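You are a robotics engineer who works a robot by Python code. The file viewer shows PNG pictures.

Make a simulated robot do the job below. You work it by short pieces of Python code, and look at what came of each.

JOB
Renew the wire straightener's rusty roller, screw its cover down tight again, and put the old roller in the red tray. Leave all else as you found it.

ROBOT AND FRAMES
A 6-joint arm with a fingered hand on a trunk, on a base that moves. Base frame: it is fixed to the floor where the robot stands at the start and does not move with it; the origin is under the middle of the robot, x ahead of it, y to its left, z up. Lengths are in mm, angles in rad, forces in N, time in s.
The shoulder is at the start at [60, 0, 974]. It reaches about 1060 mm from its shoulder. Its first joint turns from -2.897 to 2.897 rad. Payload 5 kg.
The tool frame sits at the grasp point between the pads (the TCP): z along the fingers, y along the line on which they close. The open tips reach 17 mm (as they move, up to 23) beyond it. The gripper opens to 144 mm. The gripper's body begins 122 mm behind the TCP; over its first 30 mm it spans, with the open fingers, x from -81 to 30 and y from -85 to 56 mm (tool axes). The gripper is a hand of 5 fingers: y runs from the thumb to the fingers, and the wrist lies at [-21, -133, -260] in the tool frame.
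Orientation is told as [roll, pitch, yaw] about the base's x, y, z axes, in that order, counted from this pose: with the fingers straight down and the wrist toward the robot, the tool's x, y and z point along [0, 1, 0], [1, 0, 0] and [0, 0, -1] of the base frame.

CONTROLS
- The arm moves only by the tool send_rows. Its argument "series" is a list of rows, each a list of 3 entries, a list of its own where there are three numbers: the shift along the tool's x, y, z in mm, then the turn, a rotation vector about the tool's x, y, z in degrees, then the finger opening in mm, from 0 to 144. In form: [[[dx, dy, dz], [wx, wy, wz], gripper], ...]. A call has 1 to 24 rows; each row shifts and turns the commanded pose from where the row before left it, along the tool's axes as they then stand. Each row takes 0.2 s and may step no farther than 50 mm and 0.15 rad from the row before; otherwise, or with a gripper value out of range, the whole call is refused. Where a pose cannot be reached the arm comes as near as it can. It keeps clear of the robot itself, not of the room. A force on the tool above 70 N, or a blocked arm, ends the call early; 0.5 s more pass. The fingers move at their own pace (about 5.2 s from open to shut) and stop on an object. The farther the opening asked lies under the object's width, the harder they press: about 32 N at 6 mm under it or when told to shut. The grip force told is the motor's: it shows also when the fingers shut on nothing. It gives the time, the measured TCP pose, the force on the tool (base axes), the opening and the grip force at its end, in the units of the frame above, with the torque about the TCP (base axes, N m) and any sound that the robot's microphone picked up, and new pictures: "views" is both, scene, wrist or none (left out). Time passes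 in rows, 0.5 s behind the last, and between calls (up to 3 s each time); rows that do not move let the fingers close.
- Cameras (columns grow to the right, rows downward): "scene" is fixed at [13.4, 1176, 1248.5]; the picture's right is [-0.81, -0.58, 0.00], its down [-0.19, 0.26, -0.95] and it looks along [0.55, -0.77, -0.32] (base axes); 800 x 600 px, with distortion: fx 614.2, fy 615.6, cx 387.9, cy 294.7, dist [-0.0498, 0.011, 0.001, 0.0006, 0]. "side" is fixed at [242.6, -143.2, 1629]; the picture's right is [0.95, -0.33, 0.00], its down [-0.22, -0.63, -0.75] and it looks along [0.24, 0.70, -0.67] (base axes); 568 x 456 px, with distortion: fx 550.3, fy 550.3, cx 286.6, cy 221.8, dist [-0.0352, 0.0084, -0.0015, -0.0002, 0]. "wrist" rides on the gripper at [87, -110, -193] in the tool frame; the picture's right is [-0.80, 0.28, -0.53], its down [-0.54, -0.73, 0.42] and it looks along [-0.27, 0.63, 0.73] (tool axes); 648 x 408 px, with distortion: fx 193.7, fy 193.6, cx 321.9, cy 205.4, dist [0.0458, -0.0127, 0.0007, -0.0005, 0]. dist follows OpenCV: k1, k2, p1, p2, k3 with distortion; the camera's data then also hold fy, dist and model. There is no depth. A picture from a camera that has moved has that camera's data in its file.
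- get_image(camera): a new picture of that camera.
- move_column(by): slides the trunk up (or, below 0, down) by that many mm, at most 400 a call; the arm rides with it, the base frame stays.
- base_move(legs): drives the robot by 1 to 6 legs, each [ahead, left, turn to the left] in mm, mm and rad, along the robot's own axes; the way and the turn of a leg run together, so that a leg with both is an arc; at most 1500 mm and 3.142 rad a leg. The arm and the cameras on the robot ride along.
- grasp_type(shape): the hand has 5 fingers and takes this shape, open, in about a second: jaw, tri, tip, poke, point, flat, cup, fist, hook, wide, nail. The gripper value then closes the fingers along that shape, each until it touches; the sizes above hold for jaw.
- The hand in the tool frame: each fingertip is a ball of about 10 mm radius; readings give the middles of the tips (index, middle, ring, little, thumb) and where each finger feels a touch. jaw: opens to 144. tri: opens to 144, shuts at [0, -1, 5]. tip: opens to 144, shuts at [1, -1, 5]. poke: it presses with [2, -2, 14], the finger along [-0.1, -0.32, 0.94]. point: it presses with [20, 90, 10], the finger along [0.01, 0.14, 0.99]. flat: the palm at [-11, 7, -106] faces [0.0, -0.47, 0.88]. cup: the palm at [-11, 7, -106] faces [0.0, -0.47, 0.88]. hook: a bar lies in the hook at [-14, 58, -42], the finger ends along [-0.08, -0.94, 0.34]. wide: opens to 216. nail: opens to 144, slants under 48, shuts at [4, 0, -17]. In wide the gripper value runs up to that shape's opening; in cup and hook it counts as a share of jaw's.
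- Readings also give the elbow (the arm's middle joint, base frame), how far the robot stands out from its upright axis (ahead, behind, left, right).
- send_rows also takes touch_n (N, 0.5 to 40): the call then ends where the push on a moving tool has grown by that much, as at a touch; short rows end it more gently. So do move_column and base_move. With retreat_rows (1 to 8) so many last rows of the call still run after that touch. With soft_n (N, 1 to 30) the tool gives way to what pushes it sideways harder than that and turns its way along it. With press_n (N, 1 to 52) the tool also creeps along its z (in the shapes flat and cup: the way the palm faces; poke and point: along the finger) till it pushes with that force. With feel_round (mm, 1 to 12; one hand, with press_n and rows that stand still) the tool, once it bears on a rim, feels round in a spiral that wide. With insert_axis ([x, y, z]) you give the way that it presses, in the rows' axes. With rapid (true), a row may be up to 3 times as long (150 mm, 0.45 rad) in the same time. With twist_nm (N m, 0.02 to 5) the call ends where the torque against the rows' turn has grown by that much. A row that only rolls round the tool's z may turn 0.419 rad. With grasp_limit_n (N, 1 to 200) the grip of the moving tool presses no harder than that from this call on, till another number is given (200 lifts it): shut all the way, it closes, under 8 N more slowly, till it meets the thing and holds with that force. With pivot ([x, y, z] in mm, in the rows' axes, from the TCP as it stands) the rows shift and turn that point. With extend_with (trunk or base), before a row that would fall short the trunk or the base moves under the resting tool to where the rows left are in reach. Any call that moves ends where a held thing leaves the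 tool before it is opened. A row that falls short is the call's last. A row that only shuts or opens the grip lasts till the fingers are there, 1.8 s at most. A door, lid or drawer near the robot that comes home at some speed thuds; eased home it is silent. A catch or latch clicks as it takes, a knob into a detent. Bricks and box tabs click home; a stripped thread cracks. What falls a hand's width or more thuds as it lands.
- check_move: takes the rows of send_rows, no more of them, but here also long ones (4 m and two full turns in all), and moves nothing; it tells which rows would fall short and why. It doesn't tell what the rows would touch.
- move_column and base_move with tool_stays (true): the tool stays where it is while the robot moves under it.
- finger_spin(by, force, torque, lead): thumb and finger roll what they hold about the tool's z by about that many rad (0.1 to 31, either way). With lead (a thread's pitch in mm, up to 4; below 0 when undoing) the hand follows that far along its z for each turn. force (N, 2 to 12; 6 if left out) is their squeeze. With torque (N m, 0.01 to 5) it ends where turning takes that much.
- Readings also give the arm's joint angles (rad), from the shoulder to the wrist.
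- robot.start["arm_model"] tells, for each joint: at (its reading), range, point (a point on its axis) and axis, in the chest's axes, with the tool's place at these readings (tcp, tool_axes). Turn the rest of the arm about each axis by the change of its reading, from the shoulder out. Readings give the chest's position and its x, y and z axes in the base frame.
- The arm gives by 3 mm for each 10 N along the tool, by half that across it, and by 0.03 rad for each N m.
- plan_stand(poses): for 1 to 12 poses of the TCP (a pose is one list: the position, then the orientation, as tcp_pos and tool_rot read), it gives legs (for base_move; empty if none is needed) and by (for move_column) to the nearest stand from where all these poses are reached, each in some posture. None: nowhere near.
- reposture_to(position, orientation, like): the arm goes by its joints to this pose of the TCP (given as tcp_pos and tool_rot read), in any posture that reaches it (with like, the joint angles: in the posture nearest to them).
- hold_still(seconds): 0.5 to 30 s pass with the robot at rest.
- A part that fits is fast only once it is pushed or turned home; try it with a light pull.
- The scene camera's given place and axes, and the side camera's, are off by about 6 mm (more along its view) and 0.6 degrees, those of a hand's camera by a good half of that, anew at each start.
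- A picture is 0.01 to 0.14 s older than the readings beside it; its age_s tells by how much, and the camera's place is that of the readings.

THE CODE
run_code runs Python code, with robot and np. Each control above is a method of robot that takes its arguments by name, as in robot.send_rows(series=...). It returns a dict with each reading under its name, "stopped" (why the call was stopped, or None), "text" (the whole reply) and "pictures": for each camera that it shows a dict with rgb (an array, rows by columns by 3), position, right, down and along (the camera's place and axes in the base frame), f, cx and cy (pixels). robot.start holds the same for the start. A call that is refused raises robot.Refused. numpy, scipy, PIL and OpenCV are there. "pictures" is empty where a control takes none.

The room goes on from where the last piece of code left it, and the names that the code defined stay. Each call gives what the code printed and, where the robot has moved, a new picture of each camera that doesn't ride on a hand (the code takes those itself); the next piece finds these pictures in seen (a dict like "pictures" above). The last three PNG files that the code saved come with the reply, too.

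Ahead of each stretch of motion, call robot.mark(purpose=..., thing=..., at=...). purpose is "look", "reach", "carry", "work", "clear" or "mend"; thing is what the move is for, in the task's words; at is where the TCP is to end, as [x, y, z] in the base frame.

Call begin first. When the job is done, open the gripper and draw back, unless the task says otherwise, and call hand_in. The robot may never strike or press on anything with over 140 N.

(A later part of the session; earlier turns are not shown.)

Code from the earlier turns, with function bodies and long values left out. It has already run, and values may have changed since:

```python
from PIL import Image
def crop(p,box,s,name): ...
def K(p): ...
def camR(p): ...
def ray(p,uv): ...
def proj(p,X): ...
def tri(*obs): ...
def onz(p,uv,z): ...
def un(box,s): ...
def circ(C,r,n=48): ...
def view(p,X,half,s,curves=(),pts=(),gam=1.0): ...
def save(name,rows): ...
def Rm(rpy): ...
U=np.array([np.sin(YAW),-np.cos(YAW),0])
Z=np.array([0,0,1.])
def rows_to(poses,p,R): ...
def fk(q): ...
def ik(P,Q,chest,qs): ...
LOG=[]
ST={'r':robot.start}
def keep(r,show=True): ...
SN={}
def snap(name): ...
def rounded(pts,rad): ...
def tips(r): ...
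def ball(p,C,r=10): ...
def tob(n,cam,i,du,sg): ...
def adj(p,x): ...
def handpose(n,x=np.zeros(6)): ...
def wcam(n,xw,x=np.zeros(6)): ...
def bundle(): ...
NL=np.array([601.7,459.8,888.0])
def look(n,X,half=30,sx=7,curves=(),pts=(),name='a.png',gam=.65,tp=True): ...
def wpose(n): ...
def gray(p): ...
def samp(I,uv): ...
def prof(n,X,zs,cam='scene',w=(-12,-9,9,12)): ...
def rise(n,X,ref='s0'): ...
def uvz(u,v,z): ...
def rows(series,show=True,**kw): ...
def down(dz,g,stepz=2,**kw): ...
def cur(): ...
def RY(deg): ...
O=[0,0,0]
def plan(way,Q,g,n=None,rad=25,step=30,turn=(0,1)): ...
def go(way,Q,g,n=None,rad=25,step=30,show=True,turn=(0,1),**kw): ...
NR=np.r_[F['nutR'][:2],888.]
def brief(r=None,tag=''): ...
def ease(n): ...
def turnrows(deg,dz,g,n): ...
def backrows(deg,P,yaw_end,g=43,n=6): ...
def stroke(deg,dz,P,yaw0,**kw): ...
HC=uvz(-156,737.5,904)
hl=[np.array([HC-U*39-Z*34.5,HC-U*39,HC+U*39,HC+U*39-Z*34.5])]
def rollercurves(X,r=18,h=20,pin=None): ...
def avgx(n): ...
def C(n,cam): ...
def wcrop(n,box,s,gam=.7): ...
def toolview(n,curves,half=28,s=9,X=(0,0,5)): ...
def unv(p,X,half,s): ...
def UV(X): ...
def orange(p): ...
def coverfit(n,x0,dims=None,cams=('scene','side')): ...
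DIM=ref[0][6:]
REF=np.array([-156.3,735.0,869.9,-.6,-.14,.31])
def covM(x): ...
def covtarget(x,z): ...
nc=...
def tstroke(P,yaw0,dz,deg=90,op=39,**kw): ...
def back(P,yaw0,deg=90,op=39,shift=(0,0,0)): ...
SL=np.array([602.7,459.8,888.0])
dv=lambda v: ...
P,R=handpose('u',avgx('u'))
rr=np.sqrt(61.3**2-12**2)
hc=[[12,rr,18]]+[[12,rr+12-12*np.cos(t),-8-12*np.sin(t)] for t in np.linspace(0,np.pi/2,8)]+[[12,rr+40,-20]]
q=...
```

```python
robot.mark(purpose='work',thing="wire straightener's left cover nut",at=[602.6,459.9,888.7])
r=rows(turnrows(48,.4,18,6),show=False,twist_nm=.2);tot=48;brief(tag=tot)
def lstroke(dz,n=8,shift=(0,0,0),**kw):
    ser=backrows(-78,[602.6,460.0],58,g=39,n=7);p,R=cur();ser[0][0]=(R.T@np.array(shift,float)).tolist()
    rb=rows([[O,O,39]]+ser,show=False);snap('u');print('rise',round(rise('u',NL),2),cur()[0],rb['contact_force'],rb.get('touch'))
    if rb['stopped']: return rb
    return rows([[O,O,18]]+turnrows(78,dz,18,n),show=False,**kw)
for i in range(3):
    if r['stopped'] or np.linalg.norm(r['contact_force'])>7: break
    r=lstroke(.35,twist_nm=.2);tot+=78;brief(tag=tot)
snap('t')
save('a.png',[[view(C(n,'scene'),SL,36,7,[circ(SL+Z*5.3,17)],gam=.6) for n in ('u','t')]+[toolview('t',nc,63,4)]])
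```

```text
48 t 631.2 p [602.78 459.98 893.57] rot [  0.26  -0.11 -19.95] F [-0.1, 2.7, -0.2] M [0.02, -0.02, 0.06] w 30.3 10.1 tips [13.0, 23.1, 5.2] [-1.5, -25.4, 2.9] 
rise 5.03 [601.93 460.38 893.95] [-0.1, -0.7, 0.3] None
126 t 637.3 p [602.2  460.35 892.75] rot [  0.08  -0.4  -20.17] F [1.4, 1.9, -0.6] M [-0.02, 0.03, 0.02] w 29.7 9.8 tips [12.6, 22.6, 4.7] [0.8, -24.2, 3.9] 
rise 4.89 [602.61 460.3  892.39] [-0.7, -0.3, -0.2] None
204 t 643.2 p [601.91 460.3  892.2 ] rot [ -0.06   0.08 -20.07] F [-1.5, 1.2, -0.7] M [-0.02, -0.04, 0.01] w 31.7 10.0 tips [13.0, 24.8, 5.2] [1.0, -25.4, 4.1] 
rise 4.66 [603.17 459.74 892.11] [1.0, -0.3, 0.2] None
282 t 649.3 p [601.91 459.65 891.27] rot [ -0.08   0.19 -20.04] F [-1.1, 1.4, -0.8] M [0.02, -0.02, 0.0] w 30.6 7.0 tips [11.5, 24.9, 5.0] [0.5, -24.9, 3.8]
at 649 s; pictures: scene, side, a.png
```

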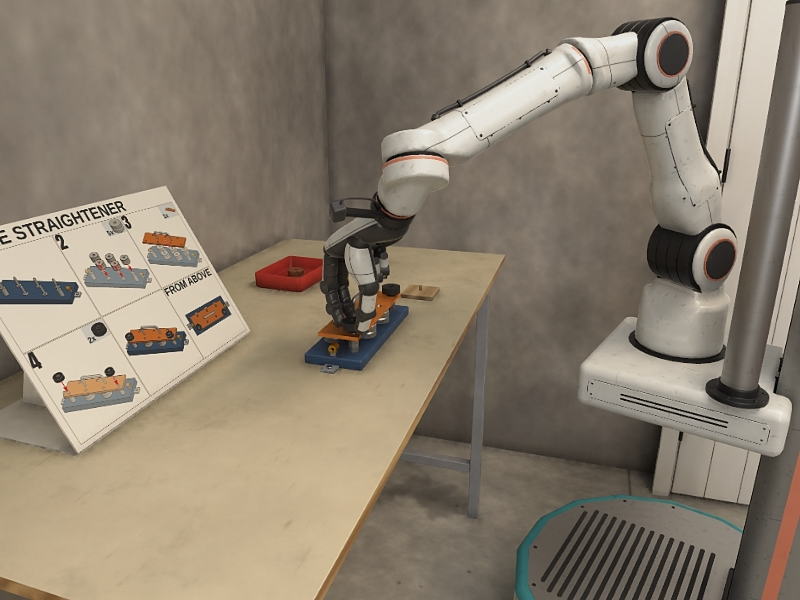

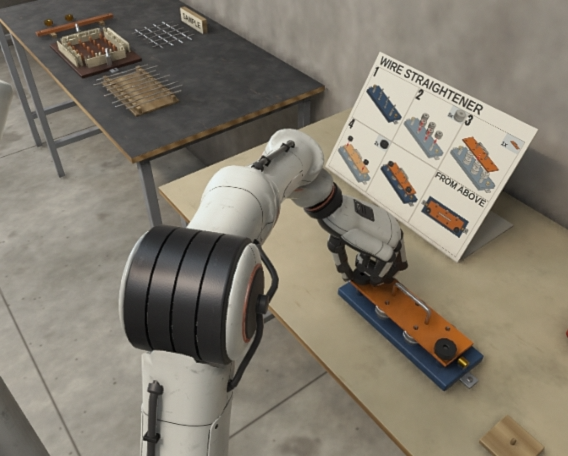

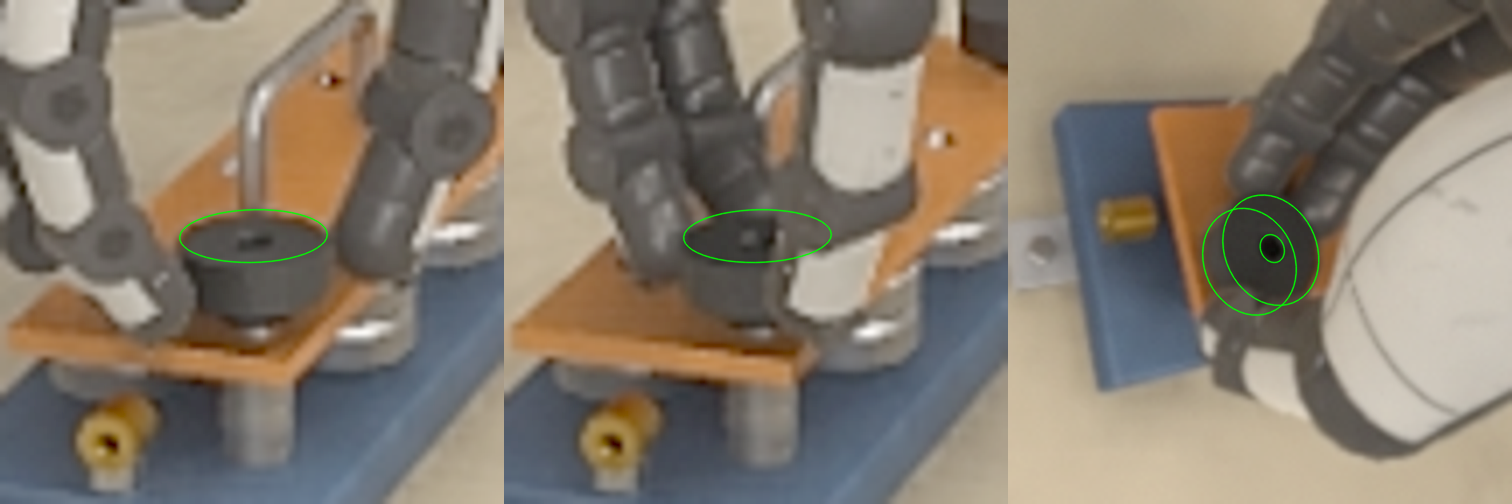

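```python
zf=891.8
while tot<1400:
    zf=.7*zf+.3*cur()[0][2]
    up=.27 if zf<888.9 else 0
    r=lstroke(.27,shift=(0,0,up),twist_nm=.13);tot+=78;zf+=up-.27;brief(tag=tot)
    if r['stopped'] or np.linalg.norm(r['contact_force'])>7 or r['moment'][2]>.1: break
snap('t')
save('a.png',[[view(C(n,'scene'),SL,25,10,[circ(SL,17)],gam=.6) for n in ('s0','u','t')]])
```

```text
rise 4.41 [602.76 460.64 892.37] [-0.3, 1.1, -0.5] None
360 t 655.1 p [601.67 460.25 891.43] rot [  0.17  -0.28 -19.97] F [0.4, 3.7, 0.9] M [-0.01, -0.05, 0.02] w 30.5 9.8 tips [12.3, 23.4, 4.9] [1.0, -24.8, 4.5] 
rise 3.79 [602.27 459.57 891.61] [-0.2, 0.1, 0.7] None
438 t 661.2 p [602.01 460.52 891.53] rot [  0.15   0.01 -20.07] F [-0.5, 2.6, -0.5] M [-0.04, -0.02, 0.03] w 29.3 9.6 tips [12.5, 23.9, 5.4] [0.2, -25.8, 3.3] 
rise 3.46 [602.47 460.27 892.36] [0.1, 0.4, -0.1] None
516 t 667.2 p [601.61 460.57 891.34] rot [  0.01  -0.14 -19.92] F [-0.6, 3.1, 0.7] M [0.03, 0.03, 0.02] w 28.5 9.4 tips [12.2, 24.1, 5.0] [1.6, -24.9, 3.7] 
rise 3.38 [601.96 460.01 892.31] [-0.2, -0.4, 1.1] None
594 t 673.2 p [603.1  460.38 891.56] rot [  0.06  -0.08 -19.97] F [1.6, 1.8, -0.6] M [0.04, -0.04, 0.05] w 28.0 8.5 tips [12.2, 23.0, 4.7] [1.2, -26.4, 4.1] 
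rise 3.16 [602.31 459.83 890.89] [1.5, -0.1, -0.6] None
672 t 679.3 p [602.55 459.71 890.98] rot [  0.23   0.03 -20.27] F [-0.5, 2.5, 0.5] M [-0.02, 0.03, 0.01] w 27.6 9.9 tips [13.2, 22.5, 4.5] [0.7, -24.7, 3.8] 
rise 3.07 [602.33 460.5  892.67] [0.1, -0.6, -0.8] None
750 t 685.5 p [601.85 459.94 891.67] rot [ -0.1   -0.1  -20.01] F [2.5, 2.6, 0.1] M [0.0, -0.05, 0.04] w 26.4 9.9 tips [13.3, 21.8, 6.2] [-0.2, -25.6, 4.3] 
rise 2.85 [602.18 459.73 891.87] [1.1, 0.8, 0.4] None
828 t 691.4 p [602.64 460.74 891.76] rot [  0.18  -0.11 -19.87] F [1.7, 1.7, 0.4] M [0.03, 0.01, 0.08] w 26.8 10.3 tips [12.8, 23.2, 5.5] [0.6, -26.7, 4.1] 
rise 1.99 [601.89 459.69 891.19] [0.0, 0.6, -0.1] None
906 t 697.7 p [602.3  460.36 891.84] rot [  0.16  -0.11 -20.02] F [-0.7, 2.3, -0.8] M [0.0, 0.01, 0.03] w 27.4 10.1 tips [12.9, 22.6, 6.2] [0.7, -25.4, 4.2] 
rise 1.93 [602.35 460.22 891.69] [0.2, 0.9, 1.0] None
984 t 703.7 p [603.03 460.28 890.81] rot [  0.37  -0.14 -20.41] F [2.4, 5.5, 0.5] M [0.05, 0.01, 0.06] w 25.9 9.5 tips [13.5, 23.1, 6.4] [1.6, -25.2, 5.5] 
rise 1.67 [602.34 459.61 891.22] [-0.6, 0.3, 0.1] None
1062 t 710.6 p [603.13 459.37 890.64] rot [  0.38  -0.11 -20.31] F [1.7, 3.8, 0.3] M [0.06, -0.04, 0.04] w 24.1 9.3 tips [12.7, 22.2, 5.8] [1.1, -25.2, 4.3] 
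rise 1.48 [603.35 459.7  892.25] [-0.2, -0.3, -0.7] None
1140 t 717.2 p [601.18 461.06 891.43] rot [  0.21  -0.01 -20.17] F [1.4, 0.2, 0.4] M [0.06, -0.02, 0.06] w 28.3 10.1 tips [12.9, 22.8, 5.0] [1.0, -25.2, 3.7] 
rise 1.33 [603.85 459.91 892.08] [-0.2, -0.2, 0.2] None
1218 t 723.3 p [602.76 459.74 891.82] rot [ -0.23   0.14 -19.77] F [-0.4, 2.2, 0.2] M [-0.02, 0.0, 0.06] w 26.1 8.2 tips [12.3, 23.0, 6.2] [-0.1, -25.6, 3.6] 
rise 1.13 [603.08 459.94 891.9 ] [0.1, 0.0, 0.3] None
1296 t 729.6 p [602.58 459.89 891.76] rot [ -0.36  -0.02 -19.98] F [-0.8, 2.4, 0.4] M [0.06, 0.06, 0.06] w 23.6 10.1 tips [12.5, 22.1, 6.1] [-0.5, -26.1, 5.1] 
rise 0.87 [603.48 458.69 891.2 ] [-0.1, -0.8, 0.4] None
1374 t 735.8 p [601.99 458.91 891.68] rot [ -0.07  -0.09 -19.77] F [-2.5, 3.2, 0.9] M [0.06, 0.04, 0.03] w 29.5 10.3 tips [12.4, 23.1, 5.9] [-0.2, -25.8, 4.6] 
rise 0.19 [603.02 459.75 891.52] [-0.3, 0.1, 0.5] None
1452 t 742.8 p [601.34 459.58 891.37] rot [ -0.21   0.01 -19.89] F [-2.5, 1.7, 0.4] M [0.0, 0.04, 0.02] w 29.0 9.8 tips [13.5, 24.4, 4.9] [-0.2, -24.8, 3.7]
at 743 s; pictures: scene, side, a.png
```

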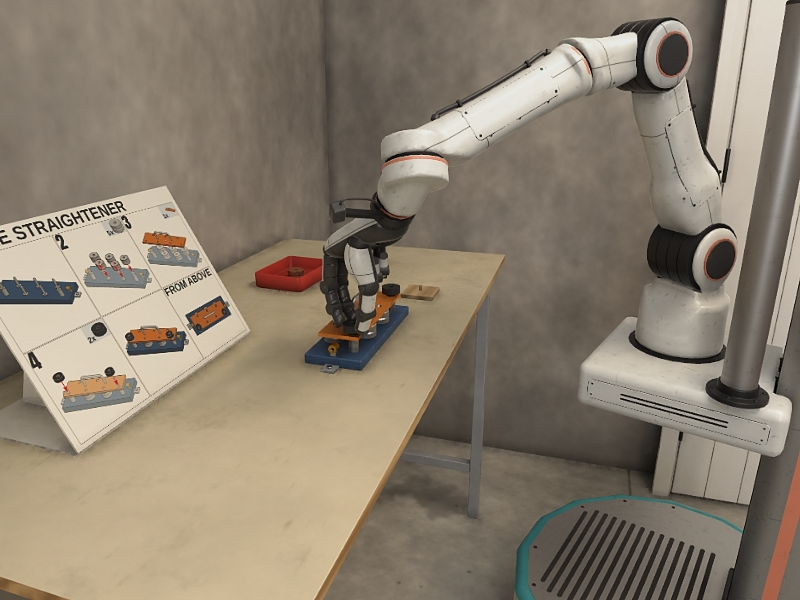

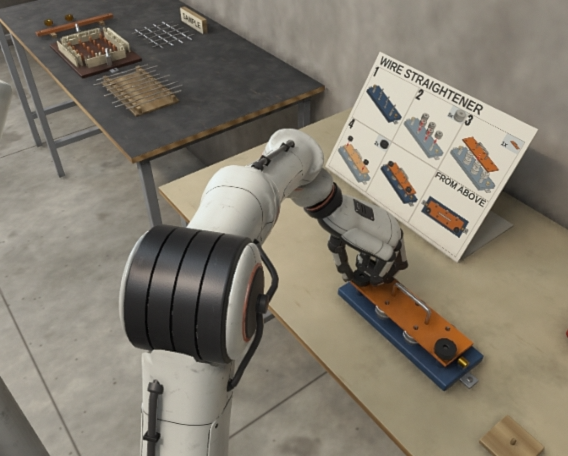

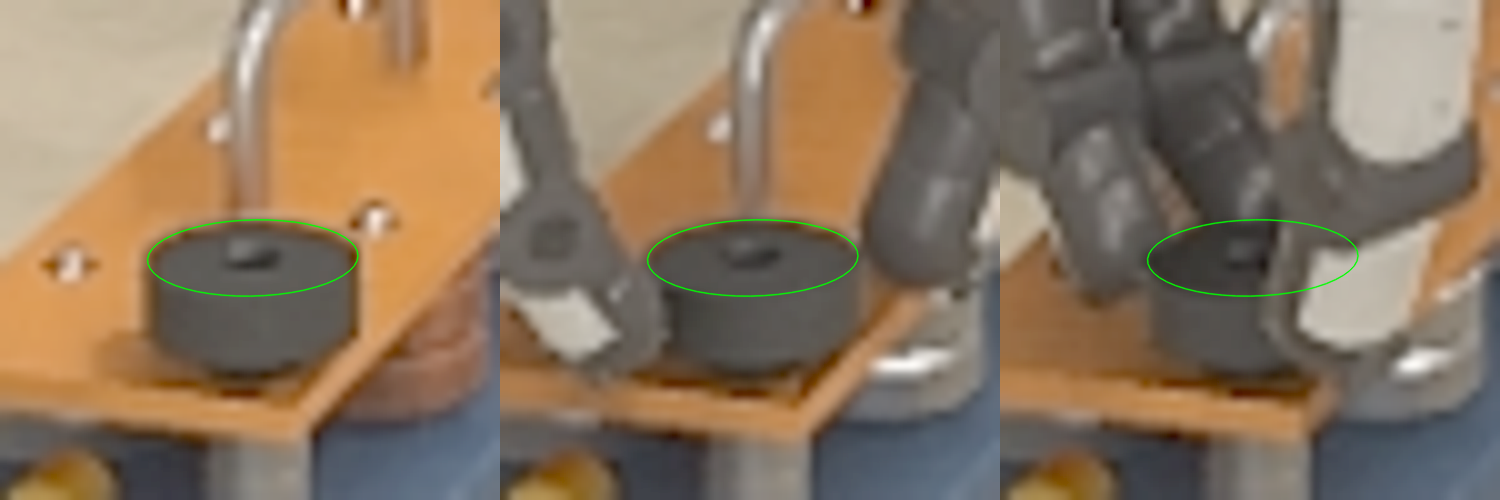

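```python
rows([[O,O,39]],show=False)
go([[602.6,459.9,888.6]],RY(58),39,n=12,show=False);brief();snap('u');print(rise('u',NL))
rows([[O,O,18]]*2,grasp_limit_n=26,show=False);brief();snap('v0')
r=rows([[O,[0,0,3],18]]*24,twist_nm=.3,show=False);brief();snap('v1');print(r['text'])
save('a.png',[[toolview(n,[],25,10) for n in ('v0','v1')]])
```

```text
t 747.8 p [603.43 460.52 889.29] rot [-0.23 -0.33 58.08] F [-0.3, 0.3, -1.0] M [0.04, 0.03, 0.02] w 38.3 0.0 tips [13.5, 29.4, 4.9] [0.1, -30.9, 3.8] 
-0.030999232482258776
 t 749.3 p [602.31 460.17 888.5 ] rot [ 0.08 -0.23 57.83] F [-0.18, 0.02, 0.29] M [0.04, 0.06, 0.03] w 24.7 20.0 tips [13.2, 21.3, 6.2] [-0.2, -26.6, 3.9] 
 t 754.7 p [602.87 461.02 888.62] rot [  0.14  -0.22 -13.26] F [0.1, 4.1, 0.1] M [0.02, -0.08, 0.24] w 24.5 25.4 tips [12.8, 20.8, 5.3] [-1.8, -24.8, 4.8] 
clock: 754.7
tcp_pos: [603.2, 461.0, 888.4]
tool_rot: [0.004, -0.003, -0.231]
contact_force: [0.1, 4.1, 0.1]
moment: [0.02, -0.08, 0.24]
grip_width: 24.5
grip_force: 25.4
shape: tri
fingertips: [[12.8, 20.8, 5.3], [-12.9, 22.9, 6.2], [-35.1, -5.5, -92.5], [-52.1, -7.6, -100.0], [-1.8, -24.8, 4.8]]
touch: [[10.1, 14.4, 4.7], [-8.7, 16.9, 5.6], -, -, [-3.2, -16.8, 4.3]]
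joint angles: [-1.016, 0.304, 0.0, 1.735, -1.066, 1.182, 1.306]
elbow: [266.3, 142.8, 1297.2]
joints allow a turn about the tool's z of: [1.571, -0.873]
trunk travel left (down, up): [-383.0, 207.0]
robot x, y, heading: [129.6, 19.7, 0.001]
stands out: [549.0, 319.0, 573.0, 319.0]
chest position: [129.4, 21.8, 972.7]
chest axes: [[1.0, 0.0001, -0.0007], [-0.0001, 1.0, -0.0021], [0.0007, 0.0021, 1.0]]
at 755 s; pictures: scene, side, a.png
```

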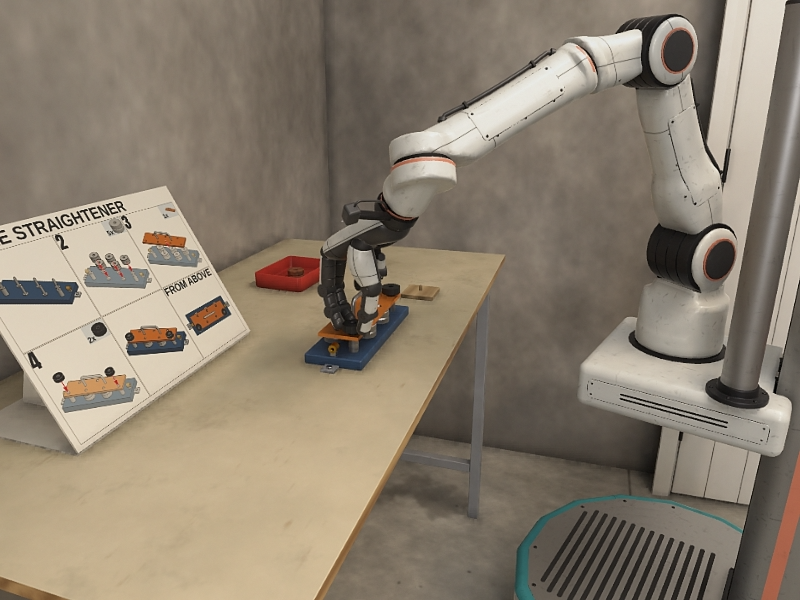

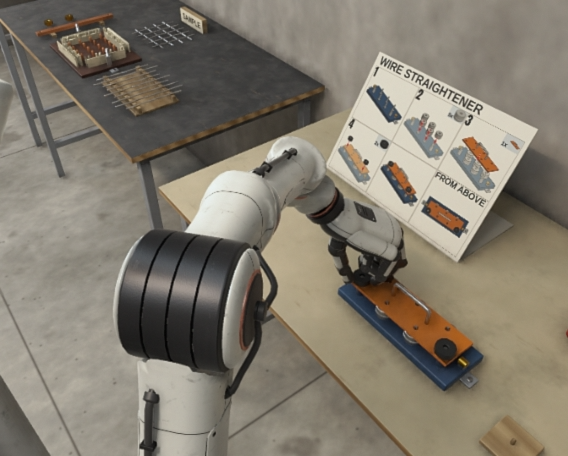

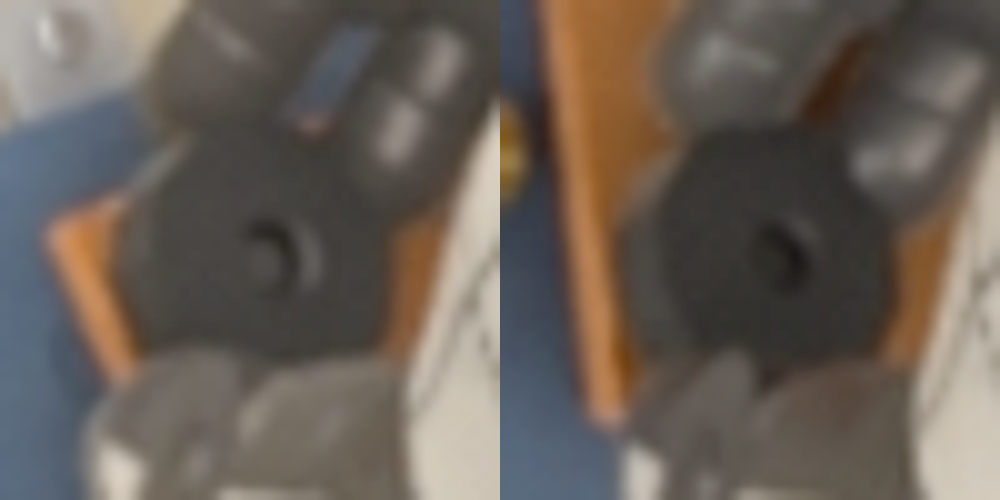

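```python
r=rows([[O,[0,0,1.5],18]]*8,twist_nm=.1,show=False);brief();snap('v2');print(r['text'])
```

```text
t 757.3 p [604.03 461.51 887.91] rot [  0.54  -0.6  -23.71] F [-0.6, 2.0, 0.7] M [0.03, 0.0, 0.24] w 24.4 25.8 tips [12.1, 19.5, 5.8] [-0.5, -24.8, 3.9] stopped in row 8: the torque grew by the amount asked; the commanded pose is now the measured one
clock: 757.3
tcp_pos: [603.5, 461.2, 886.9]
tool_rot: [0.011, -0.011, -0.415]
contact_force: [-0.6, 2.0, 0.7]
moment: [0.03, 0.0, 0.24]
grip_width: 24.4
grip_force: 25.8
shape: tri
fingertips: [[12.1, 19.5, 5.8], [-13.2, 22.4, 4.8], [-35.1, -5.5, -92.5], [-52.1, -7.6, -100.0], [-0.5, -24.8, 3.9]]
touch: [[9.4, 14.3, 4.5], [-8.5, 16.0, 4.6], -, -, [-1.2, -16.5, 4.3]]
joint angles: [-1.035, 0.363, 0.0, 1.656, -1.107, 1.342, 1.398]
elbow: [273.7, 160.2, 1290.3]
joints allow a turn about the tool's z of: [1.396, -1.047]
trunk travel left (down, up): [-383.0, 207.0]
robot x, y, heading: [129.6, 19.6, 0.001]
stands out: [545.0, 319.0, 590.0, 319.0]
chest position: [129.2, 21.5, 972.7]
chest axes: [[1.0, -0.0001, -0.0005], [0.0001, 1.0, -0.0018], [0.0005, 0.0018, 1.0]]
stopped in row 8: the torque grew by the amount asked; the commanded pose is now the measured one
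at 757 s; pictures: scene, side
```

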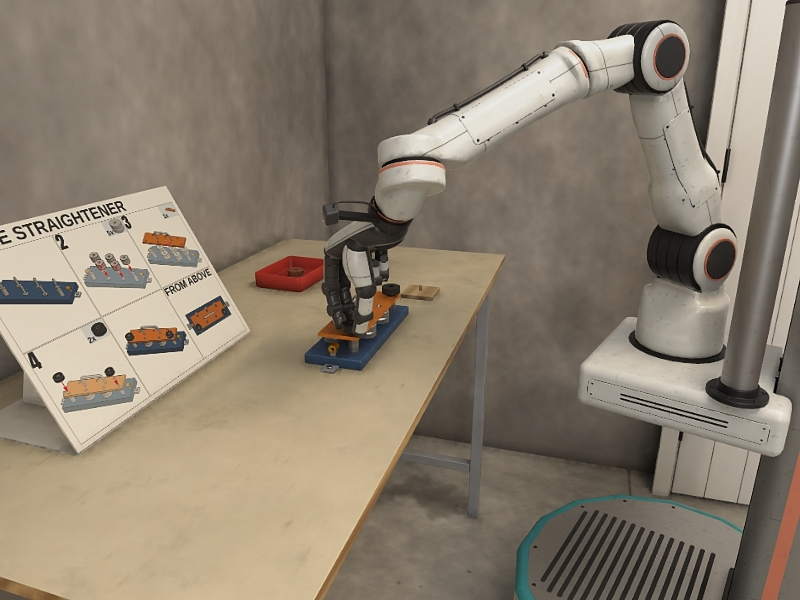

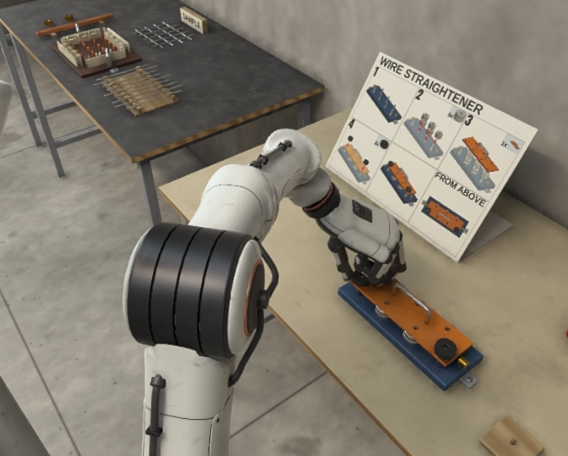

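```python
rows([[O,O,37]],show=False)
go([[602.6,459.9,888.6]],RY(20),37,n=7,show=False);brief();snap('u2');print(rise('u2',NL))
rows([[O,O,18]]*3,grasp_limit_n=26,show=False);brief();snap('v3')
r=rows([[O,[0,0,2],18]]*20,twist_nm=.31,show=False);brief();snap('v4');print(r['text'])
save('a.png',[[toolview(n,[],25,10) for n in ('v3','v4')]])
```

```text
t 760.8 p [602.55 459.88 890.31] rot [-0.16  0.19 20.35] F [-0.3, 0.4, -0.2] M [-0.03, 0.03, 0.03] w 37.6 0.1 tips [12.8, 28.3, 6.6] [-0.7, -30.0, 3.7] 
-0.03174691028345933
 t 762.4 p [602.77 460.29 889.73] rot [-0.03  0.21 20.38] F [-1.12, 0.22, 0.11] M [-0.01, 0.0, 0.09] w 27.7 26.1 tips [13.0, 21.7, 5.0] [-0.5, -25.4, 3.7] 
 t 765.7 p [603.09 462.01 888.61] rot [-0.09  0.16  1.1 ] F [-1.7, 1.3, -0.4] M [0.06, -0.01, 0.3] w 26.8 26.5 tips [12.8, 21.0, 4.8] [-0.8, -24.0, 4.5] stopped in row 11: the torque grew by the amount asked; the commanded pose is now the measured one
clock: 765.7
tcp_pos: [603.8, 462.6, 888.6]
tool_rot: [-0.002, 0.003, 0.019]
contact_force: [-1.7, 1.3, -0.4]
moment: [0.06, -0.01, 0.3]
grip_width: 26.8
grip_force: 26.5
shape: tri
fingertips: [[12.8, 21.0, 4.8], [-12.9, 22.8, 5.2], [-35.9, -5.9, -92.1], [-52.2, -7.7, -99.4], [-0.8, -24.0, 4.5]]
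touch: [[9.8, 15.4, 5.4], [-10.0, 16.9, 4.5], -, -, [-1.4, -16.4, 4.1]]
joint angles: [-0.977, 0.236, 0.0, 1.824, -0.986, 0.958, 1.147]
elbow: [260.4, 119.1, 1310.3]
joints allow a turn about the tool's z of: [1.745, -0.524]
trunk travel left (down, up): [-383.0, 207.0]
robot x, y, heading: [129.6, 19.7, 0.001]
stands out: [553.0, 319.0, 544.0, 319.0]
chest position: [129.1, 21.5, 972.7]
chest axes: [[1.0, 0.0, -0.0004], [0.0, 1.0, -0.0018], [0.0004, 0.0018, 1.0]]
stopped in row 11: the torque grew by the amount asked; the commanded pose is now the measured one
at 766 s; pictures: scene, side, a.png
```

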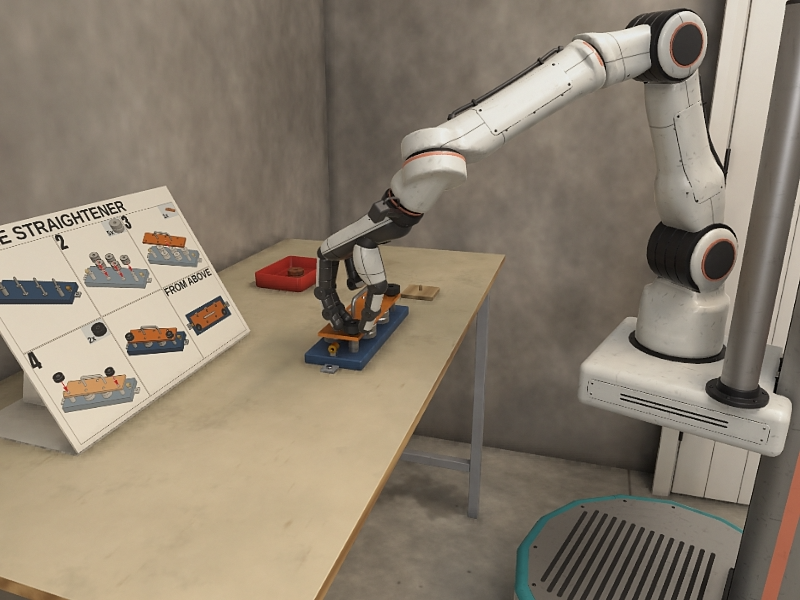

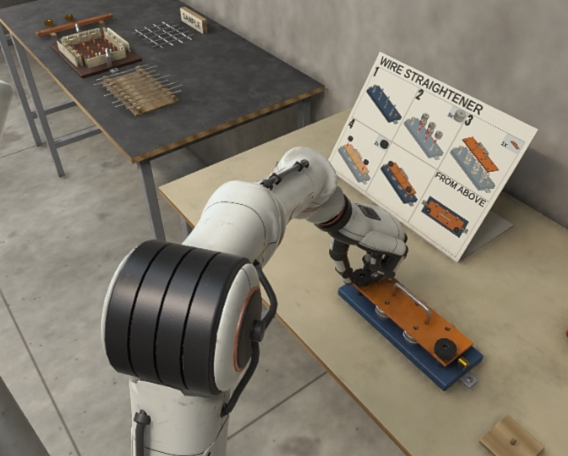

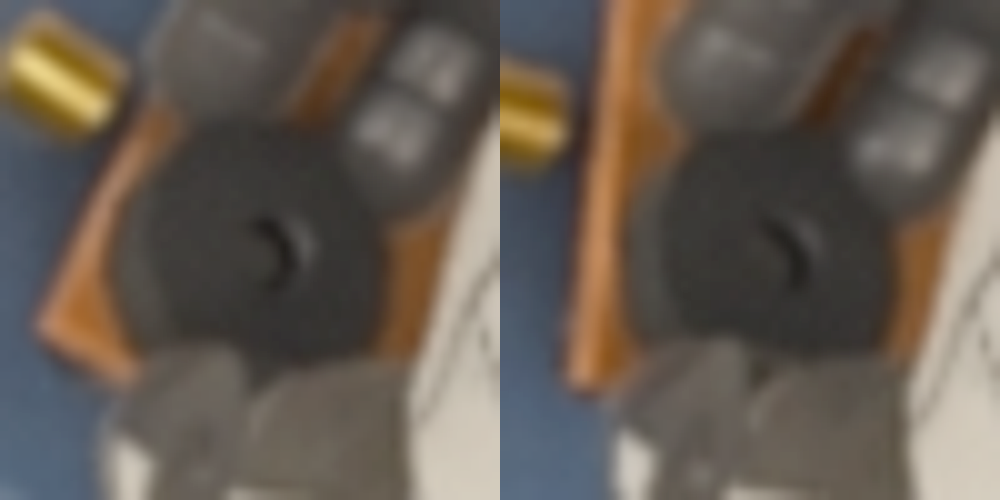

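```python
END=[400,460,1000]
robot.mark(purpose='clear',thing="wire straightener's left cover nut",at=END)
rows([[O,O,41]],show=False);brief()
p,_=cur()
go([np.r_[p[:2],965],END],RY(0),lambda x:41 if x<.18 else 110,n=16,rad=40,show=False);brief();snap('end')
print(rise('end',NL),rise('end',NR))
print(*coverfit('s0',REF,DIM));print(*coverfit('end',REF,DIM))
save('a.png',[[view(C(n,'scene'),HC-Z*35,50,7),view(C(n,'side'),HC-Z*35,70,5)] for n in ('s0','end')])
save('b.png',[[np.array(Image.fromarray(SN[n]['scene']['rgb']).crop((230,230,470,410)).resize((720,540),Image.LANCZOS)) for n in ('s0','end')]])
print({l.split(':')[0] for r in LOG for l in r['text'].split('\n')})
print(max(np.linalg.norm(r['contact_force']) for r in LOG))
```

```text
t 767.2 p [603.04 461.55 889.37] rot [-0.09  0.2   0.57] F [-0.39, 0.4, -0.19] M [0.02, 0.0, -0.01] w 43.1 0.0 tips [12.1, 30.8, 5.2] [-0.2, -32.1, 3.7] 
 t 770.9 p [ 398.39  460.31 1001.21] rot [ 0.3  -0.16 -0.  ] F [-0.4, -0.1, 0.0] M [0.01, 0.04, 0.04] w 108.0 0.0 tips [11.6, 65.1, 4.8] [-0.4, -66.5, 4.2] 
-0.04872384924817652 -0.029761294849549813
[-156.31  735.72  870.      0.35   -0.19    0.22  116.1    35.34    6.  ] 354 0.281910191851812
[-155.93  735.01  869.99    0.06   -0.19    0.14  116.1    35.34    6.  ] 383 0.29024414241412483
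{'clock', 'joint angles', 'stopped', 'strokes', 'shape', 'stopped in row 11', 'tcp_pos', 'stopped in row 8', 'trunk travel left (down, up)', 'robot x, y, heading', 'tool_rot', 'contact_force', 'chest axes', 'stands out', 'stopped in row 10', 'stopped in row 12', 'stopped in row 13', 'fingers rolled', 'elbow', 'moment', 'grip_force', 'stopped in row 16', 'stopped in row 19', 'grip_width', 'touch', "joints allow a turn about the tool's z of", 'mean force', 'stopped in row 9', 'fingertips', 'chest position'}
8.167006795638166
at 771 s; pictures: scene, side, a.png, b.png
```

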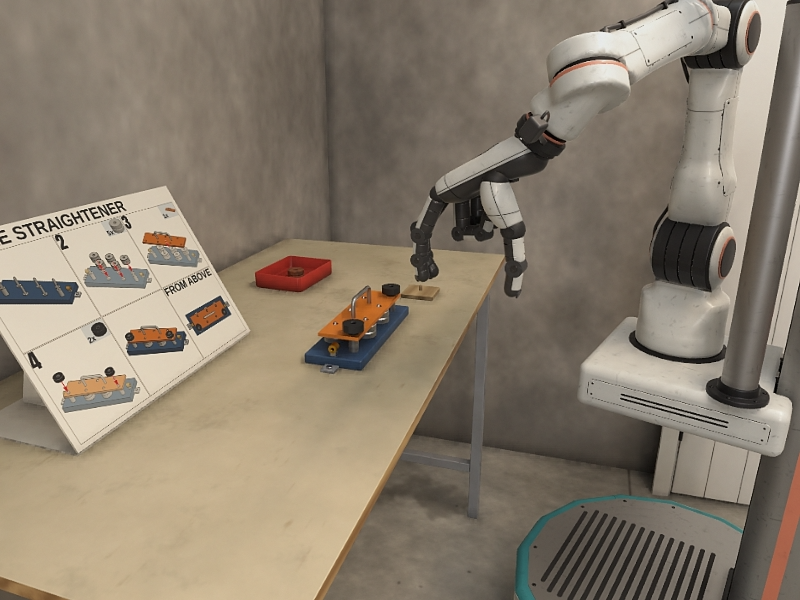

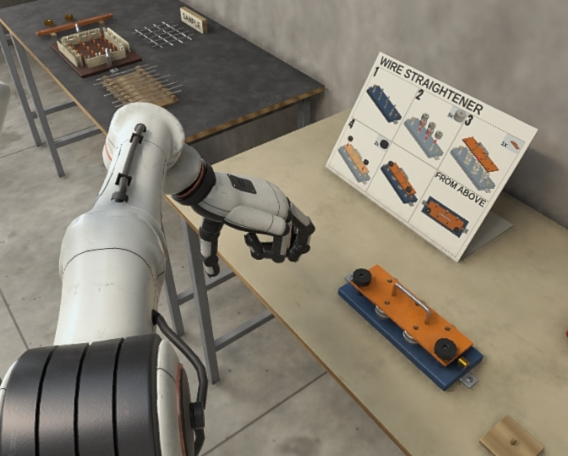

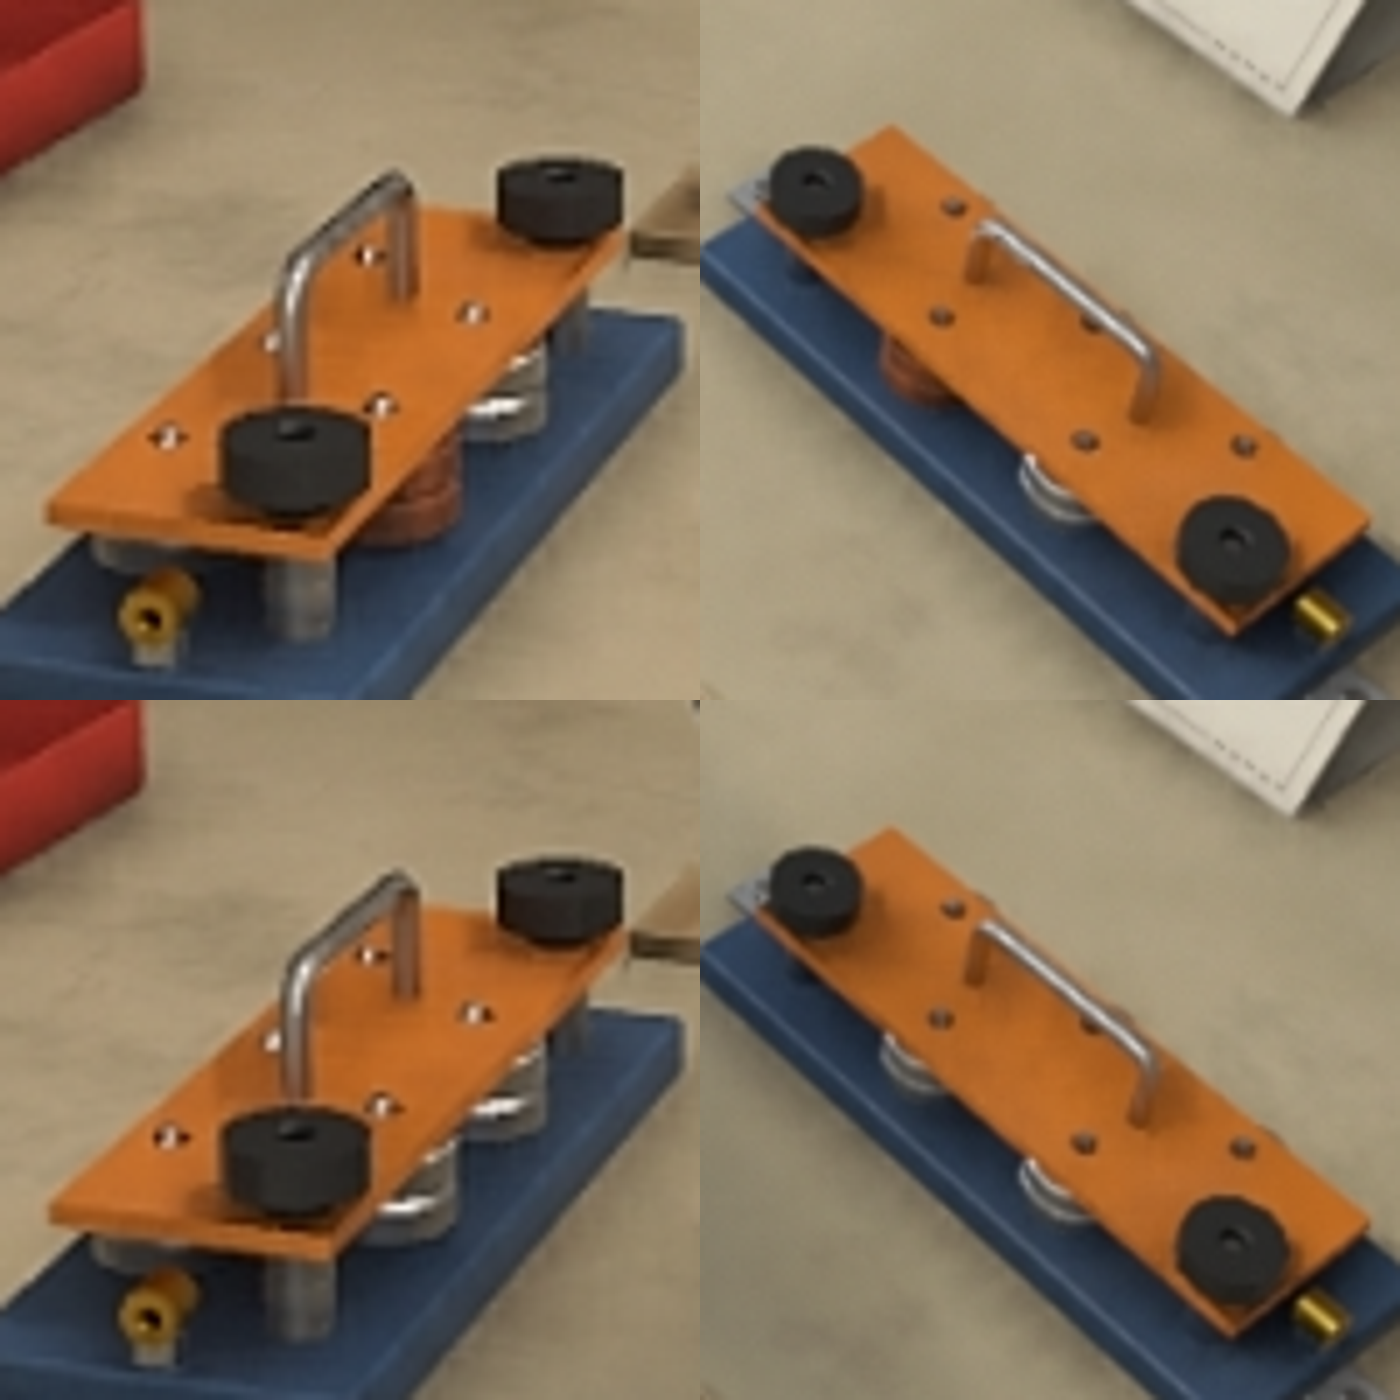

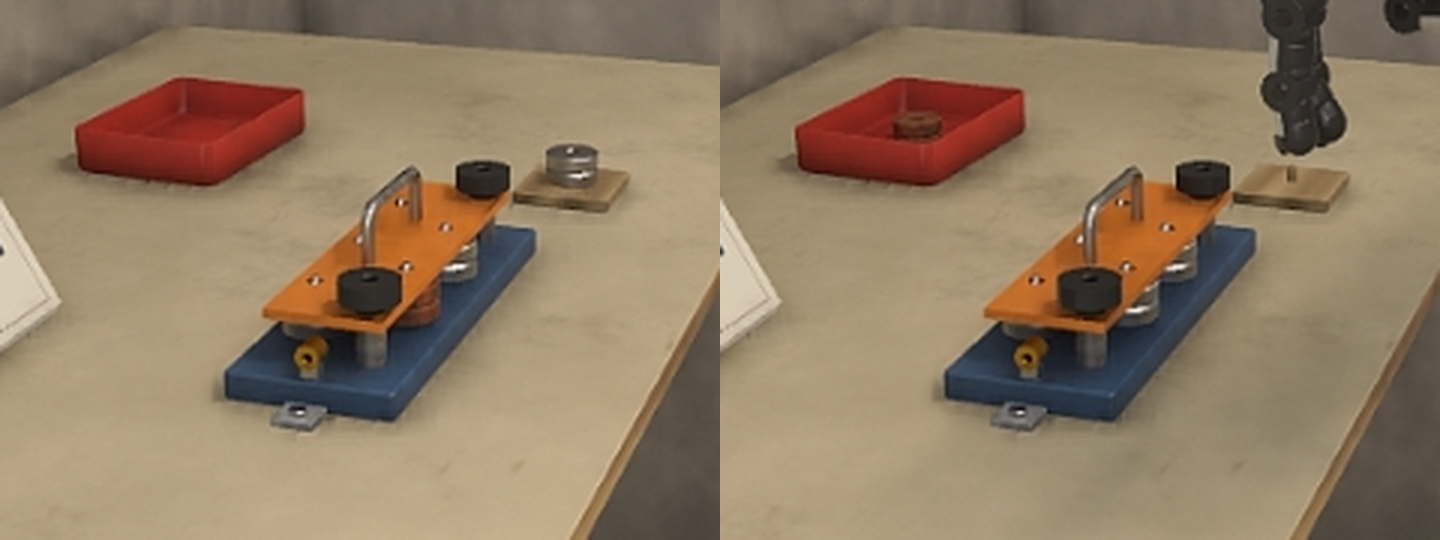

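Request:
hand_in()

```text
Handed in.
```

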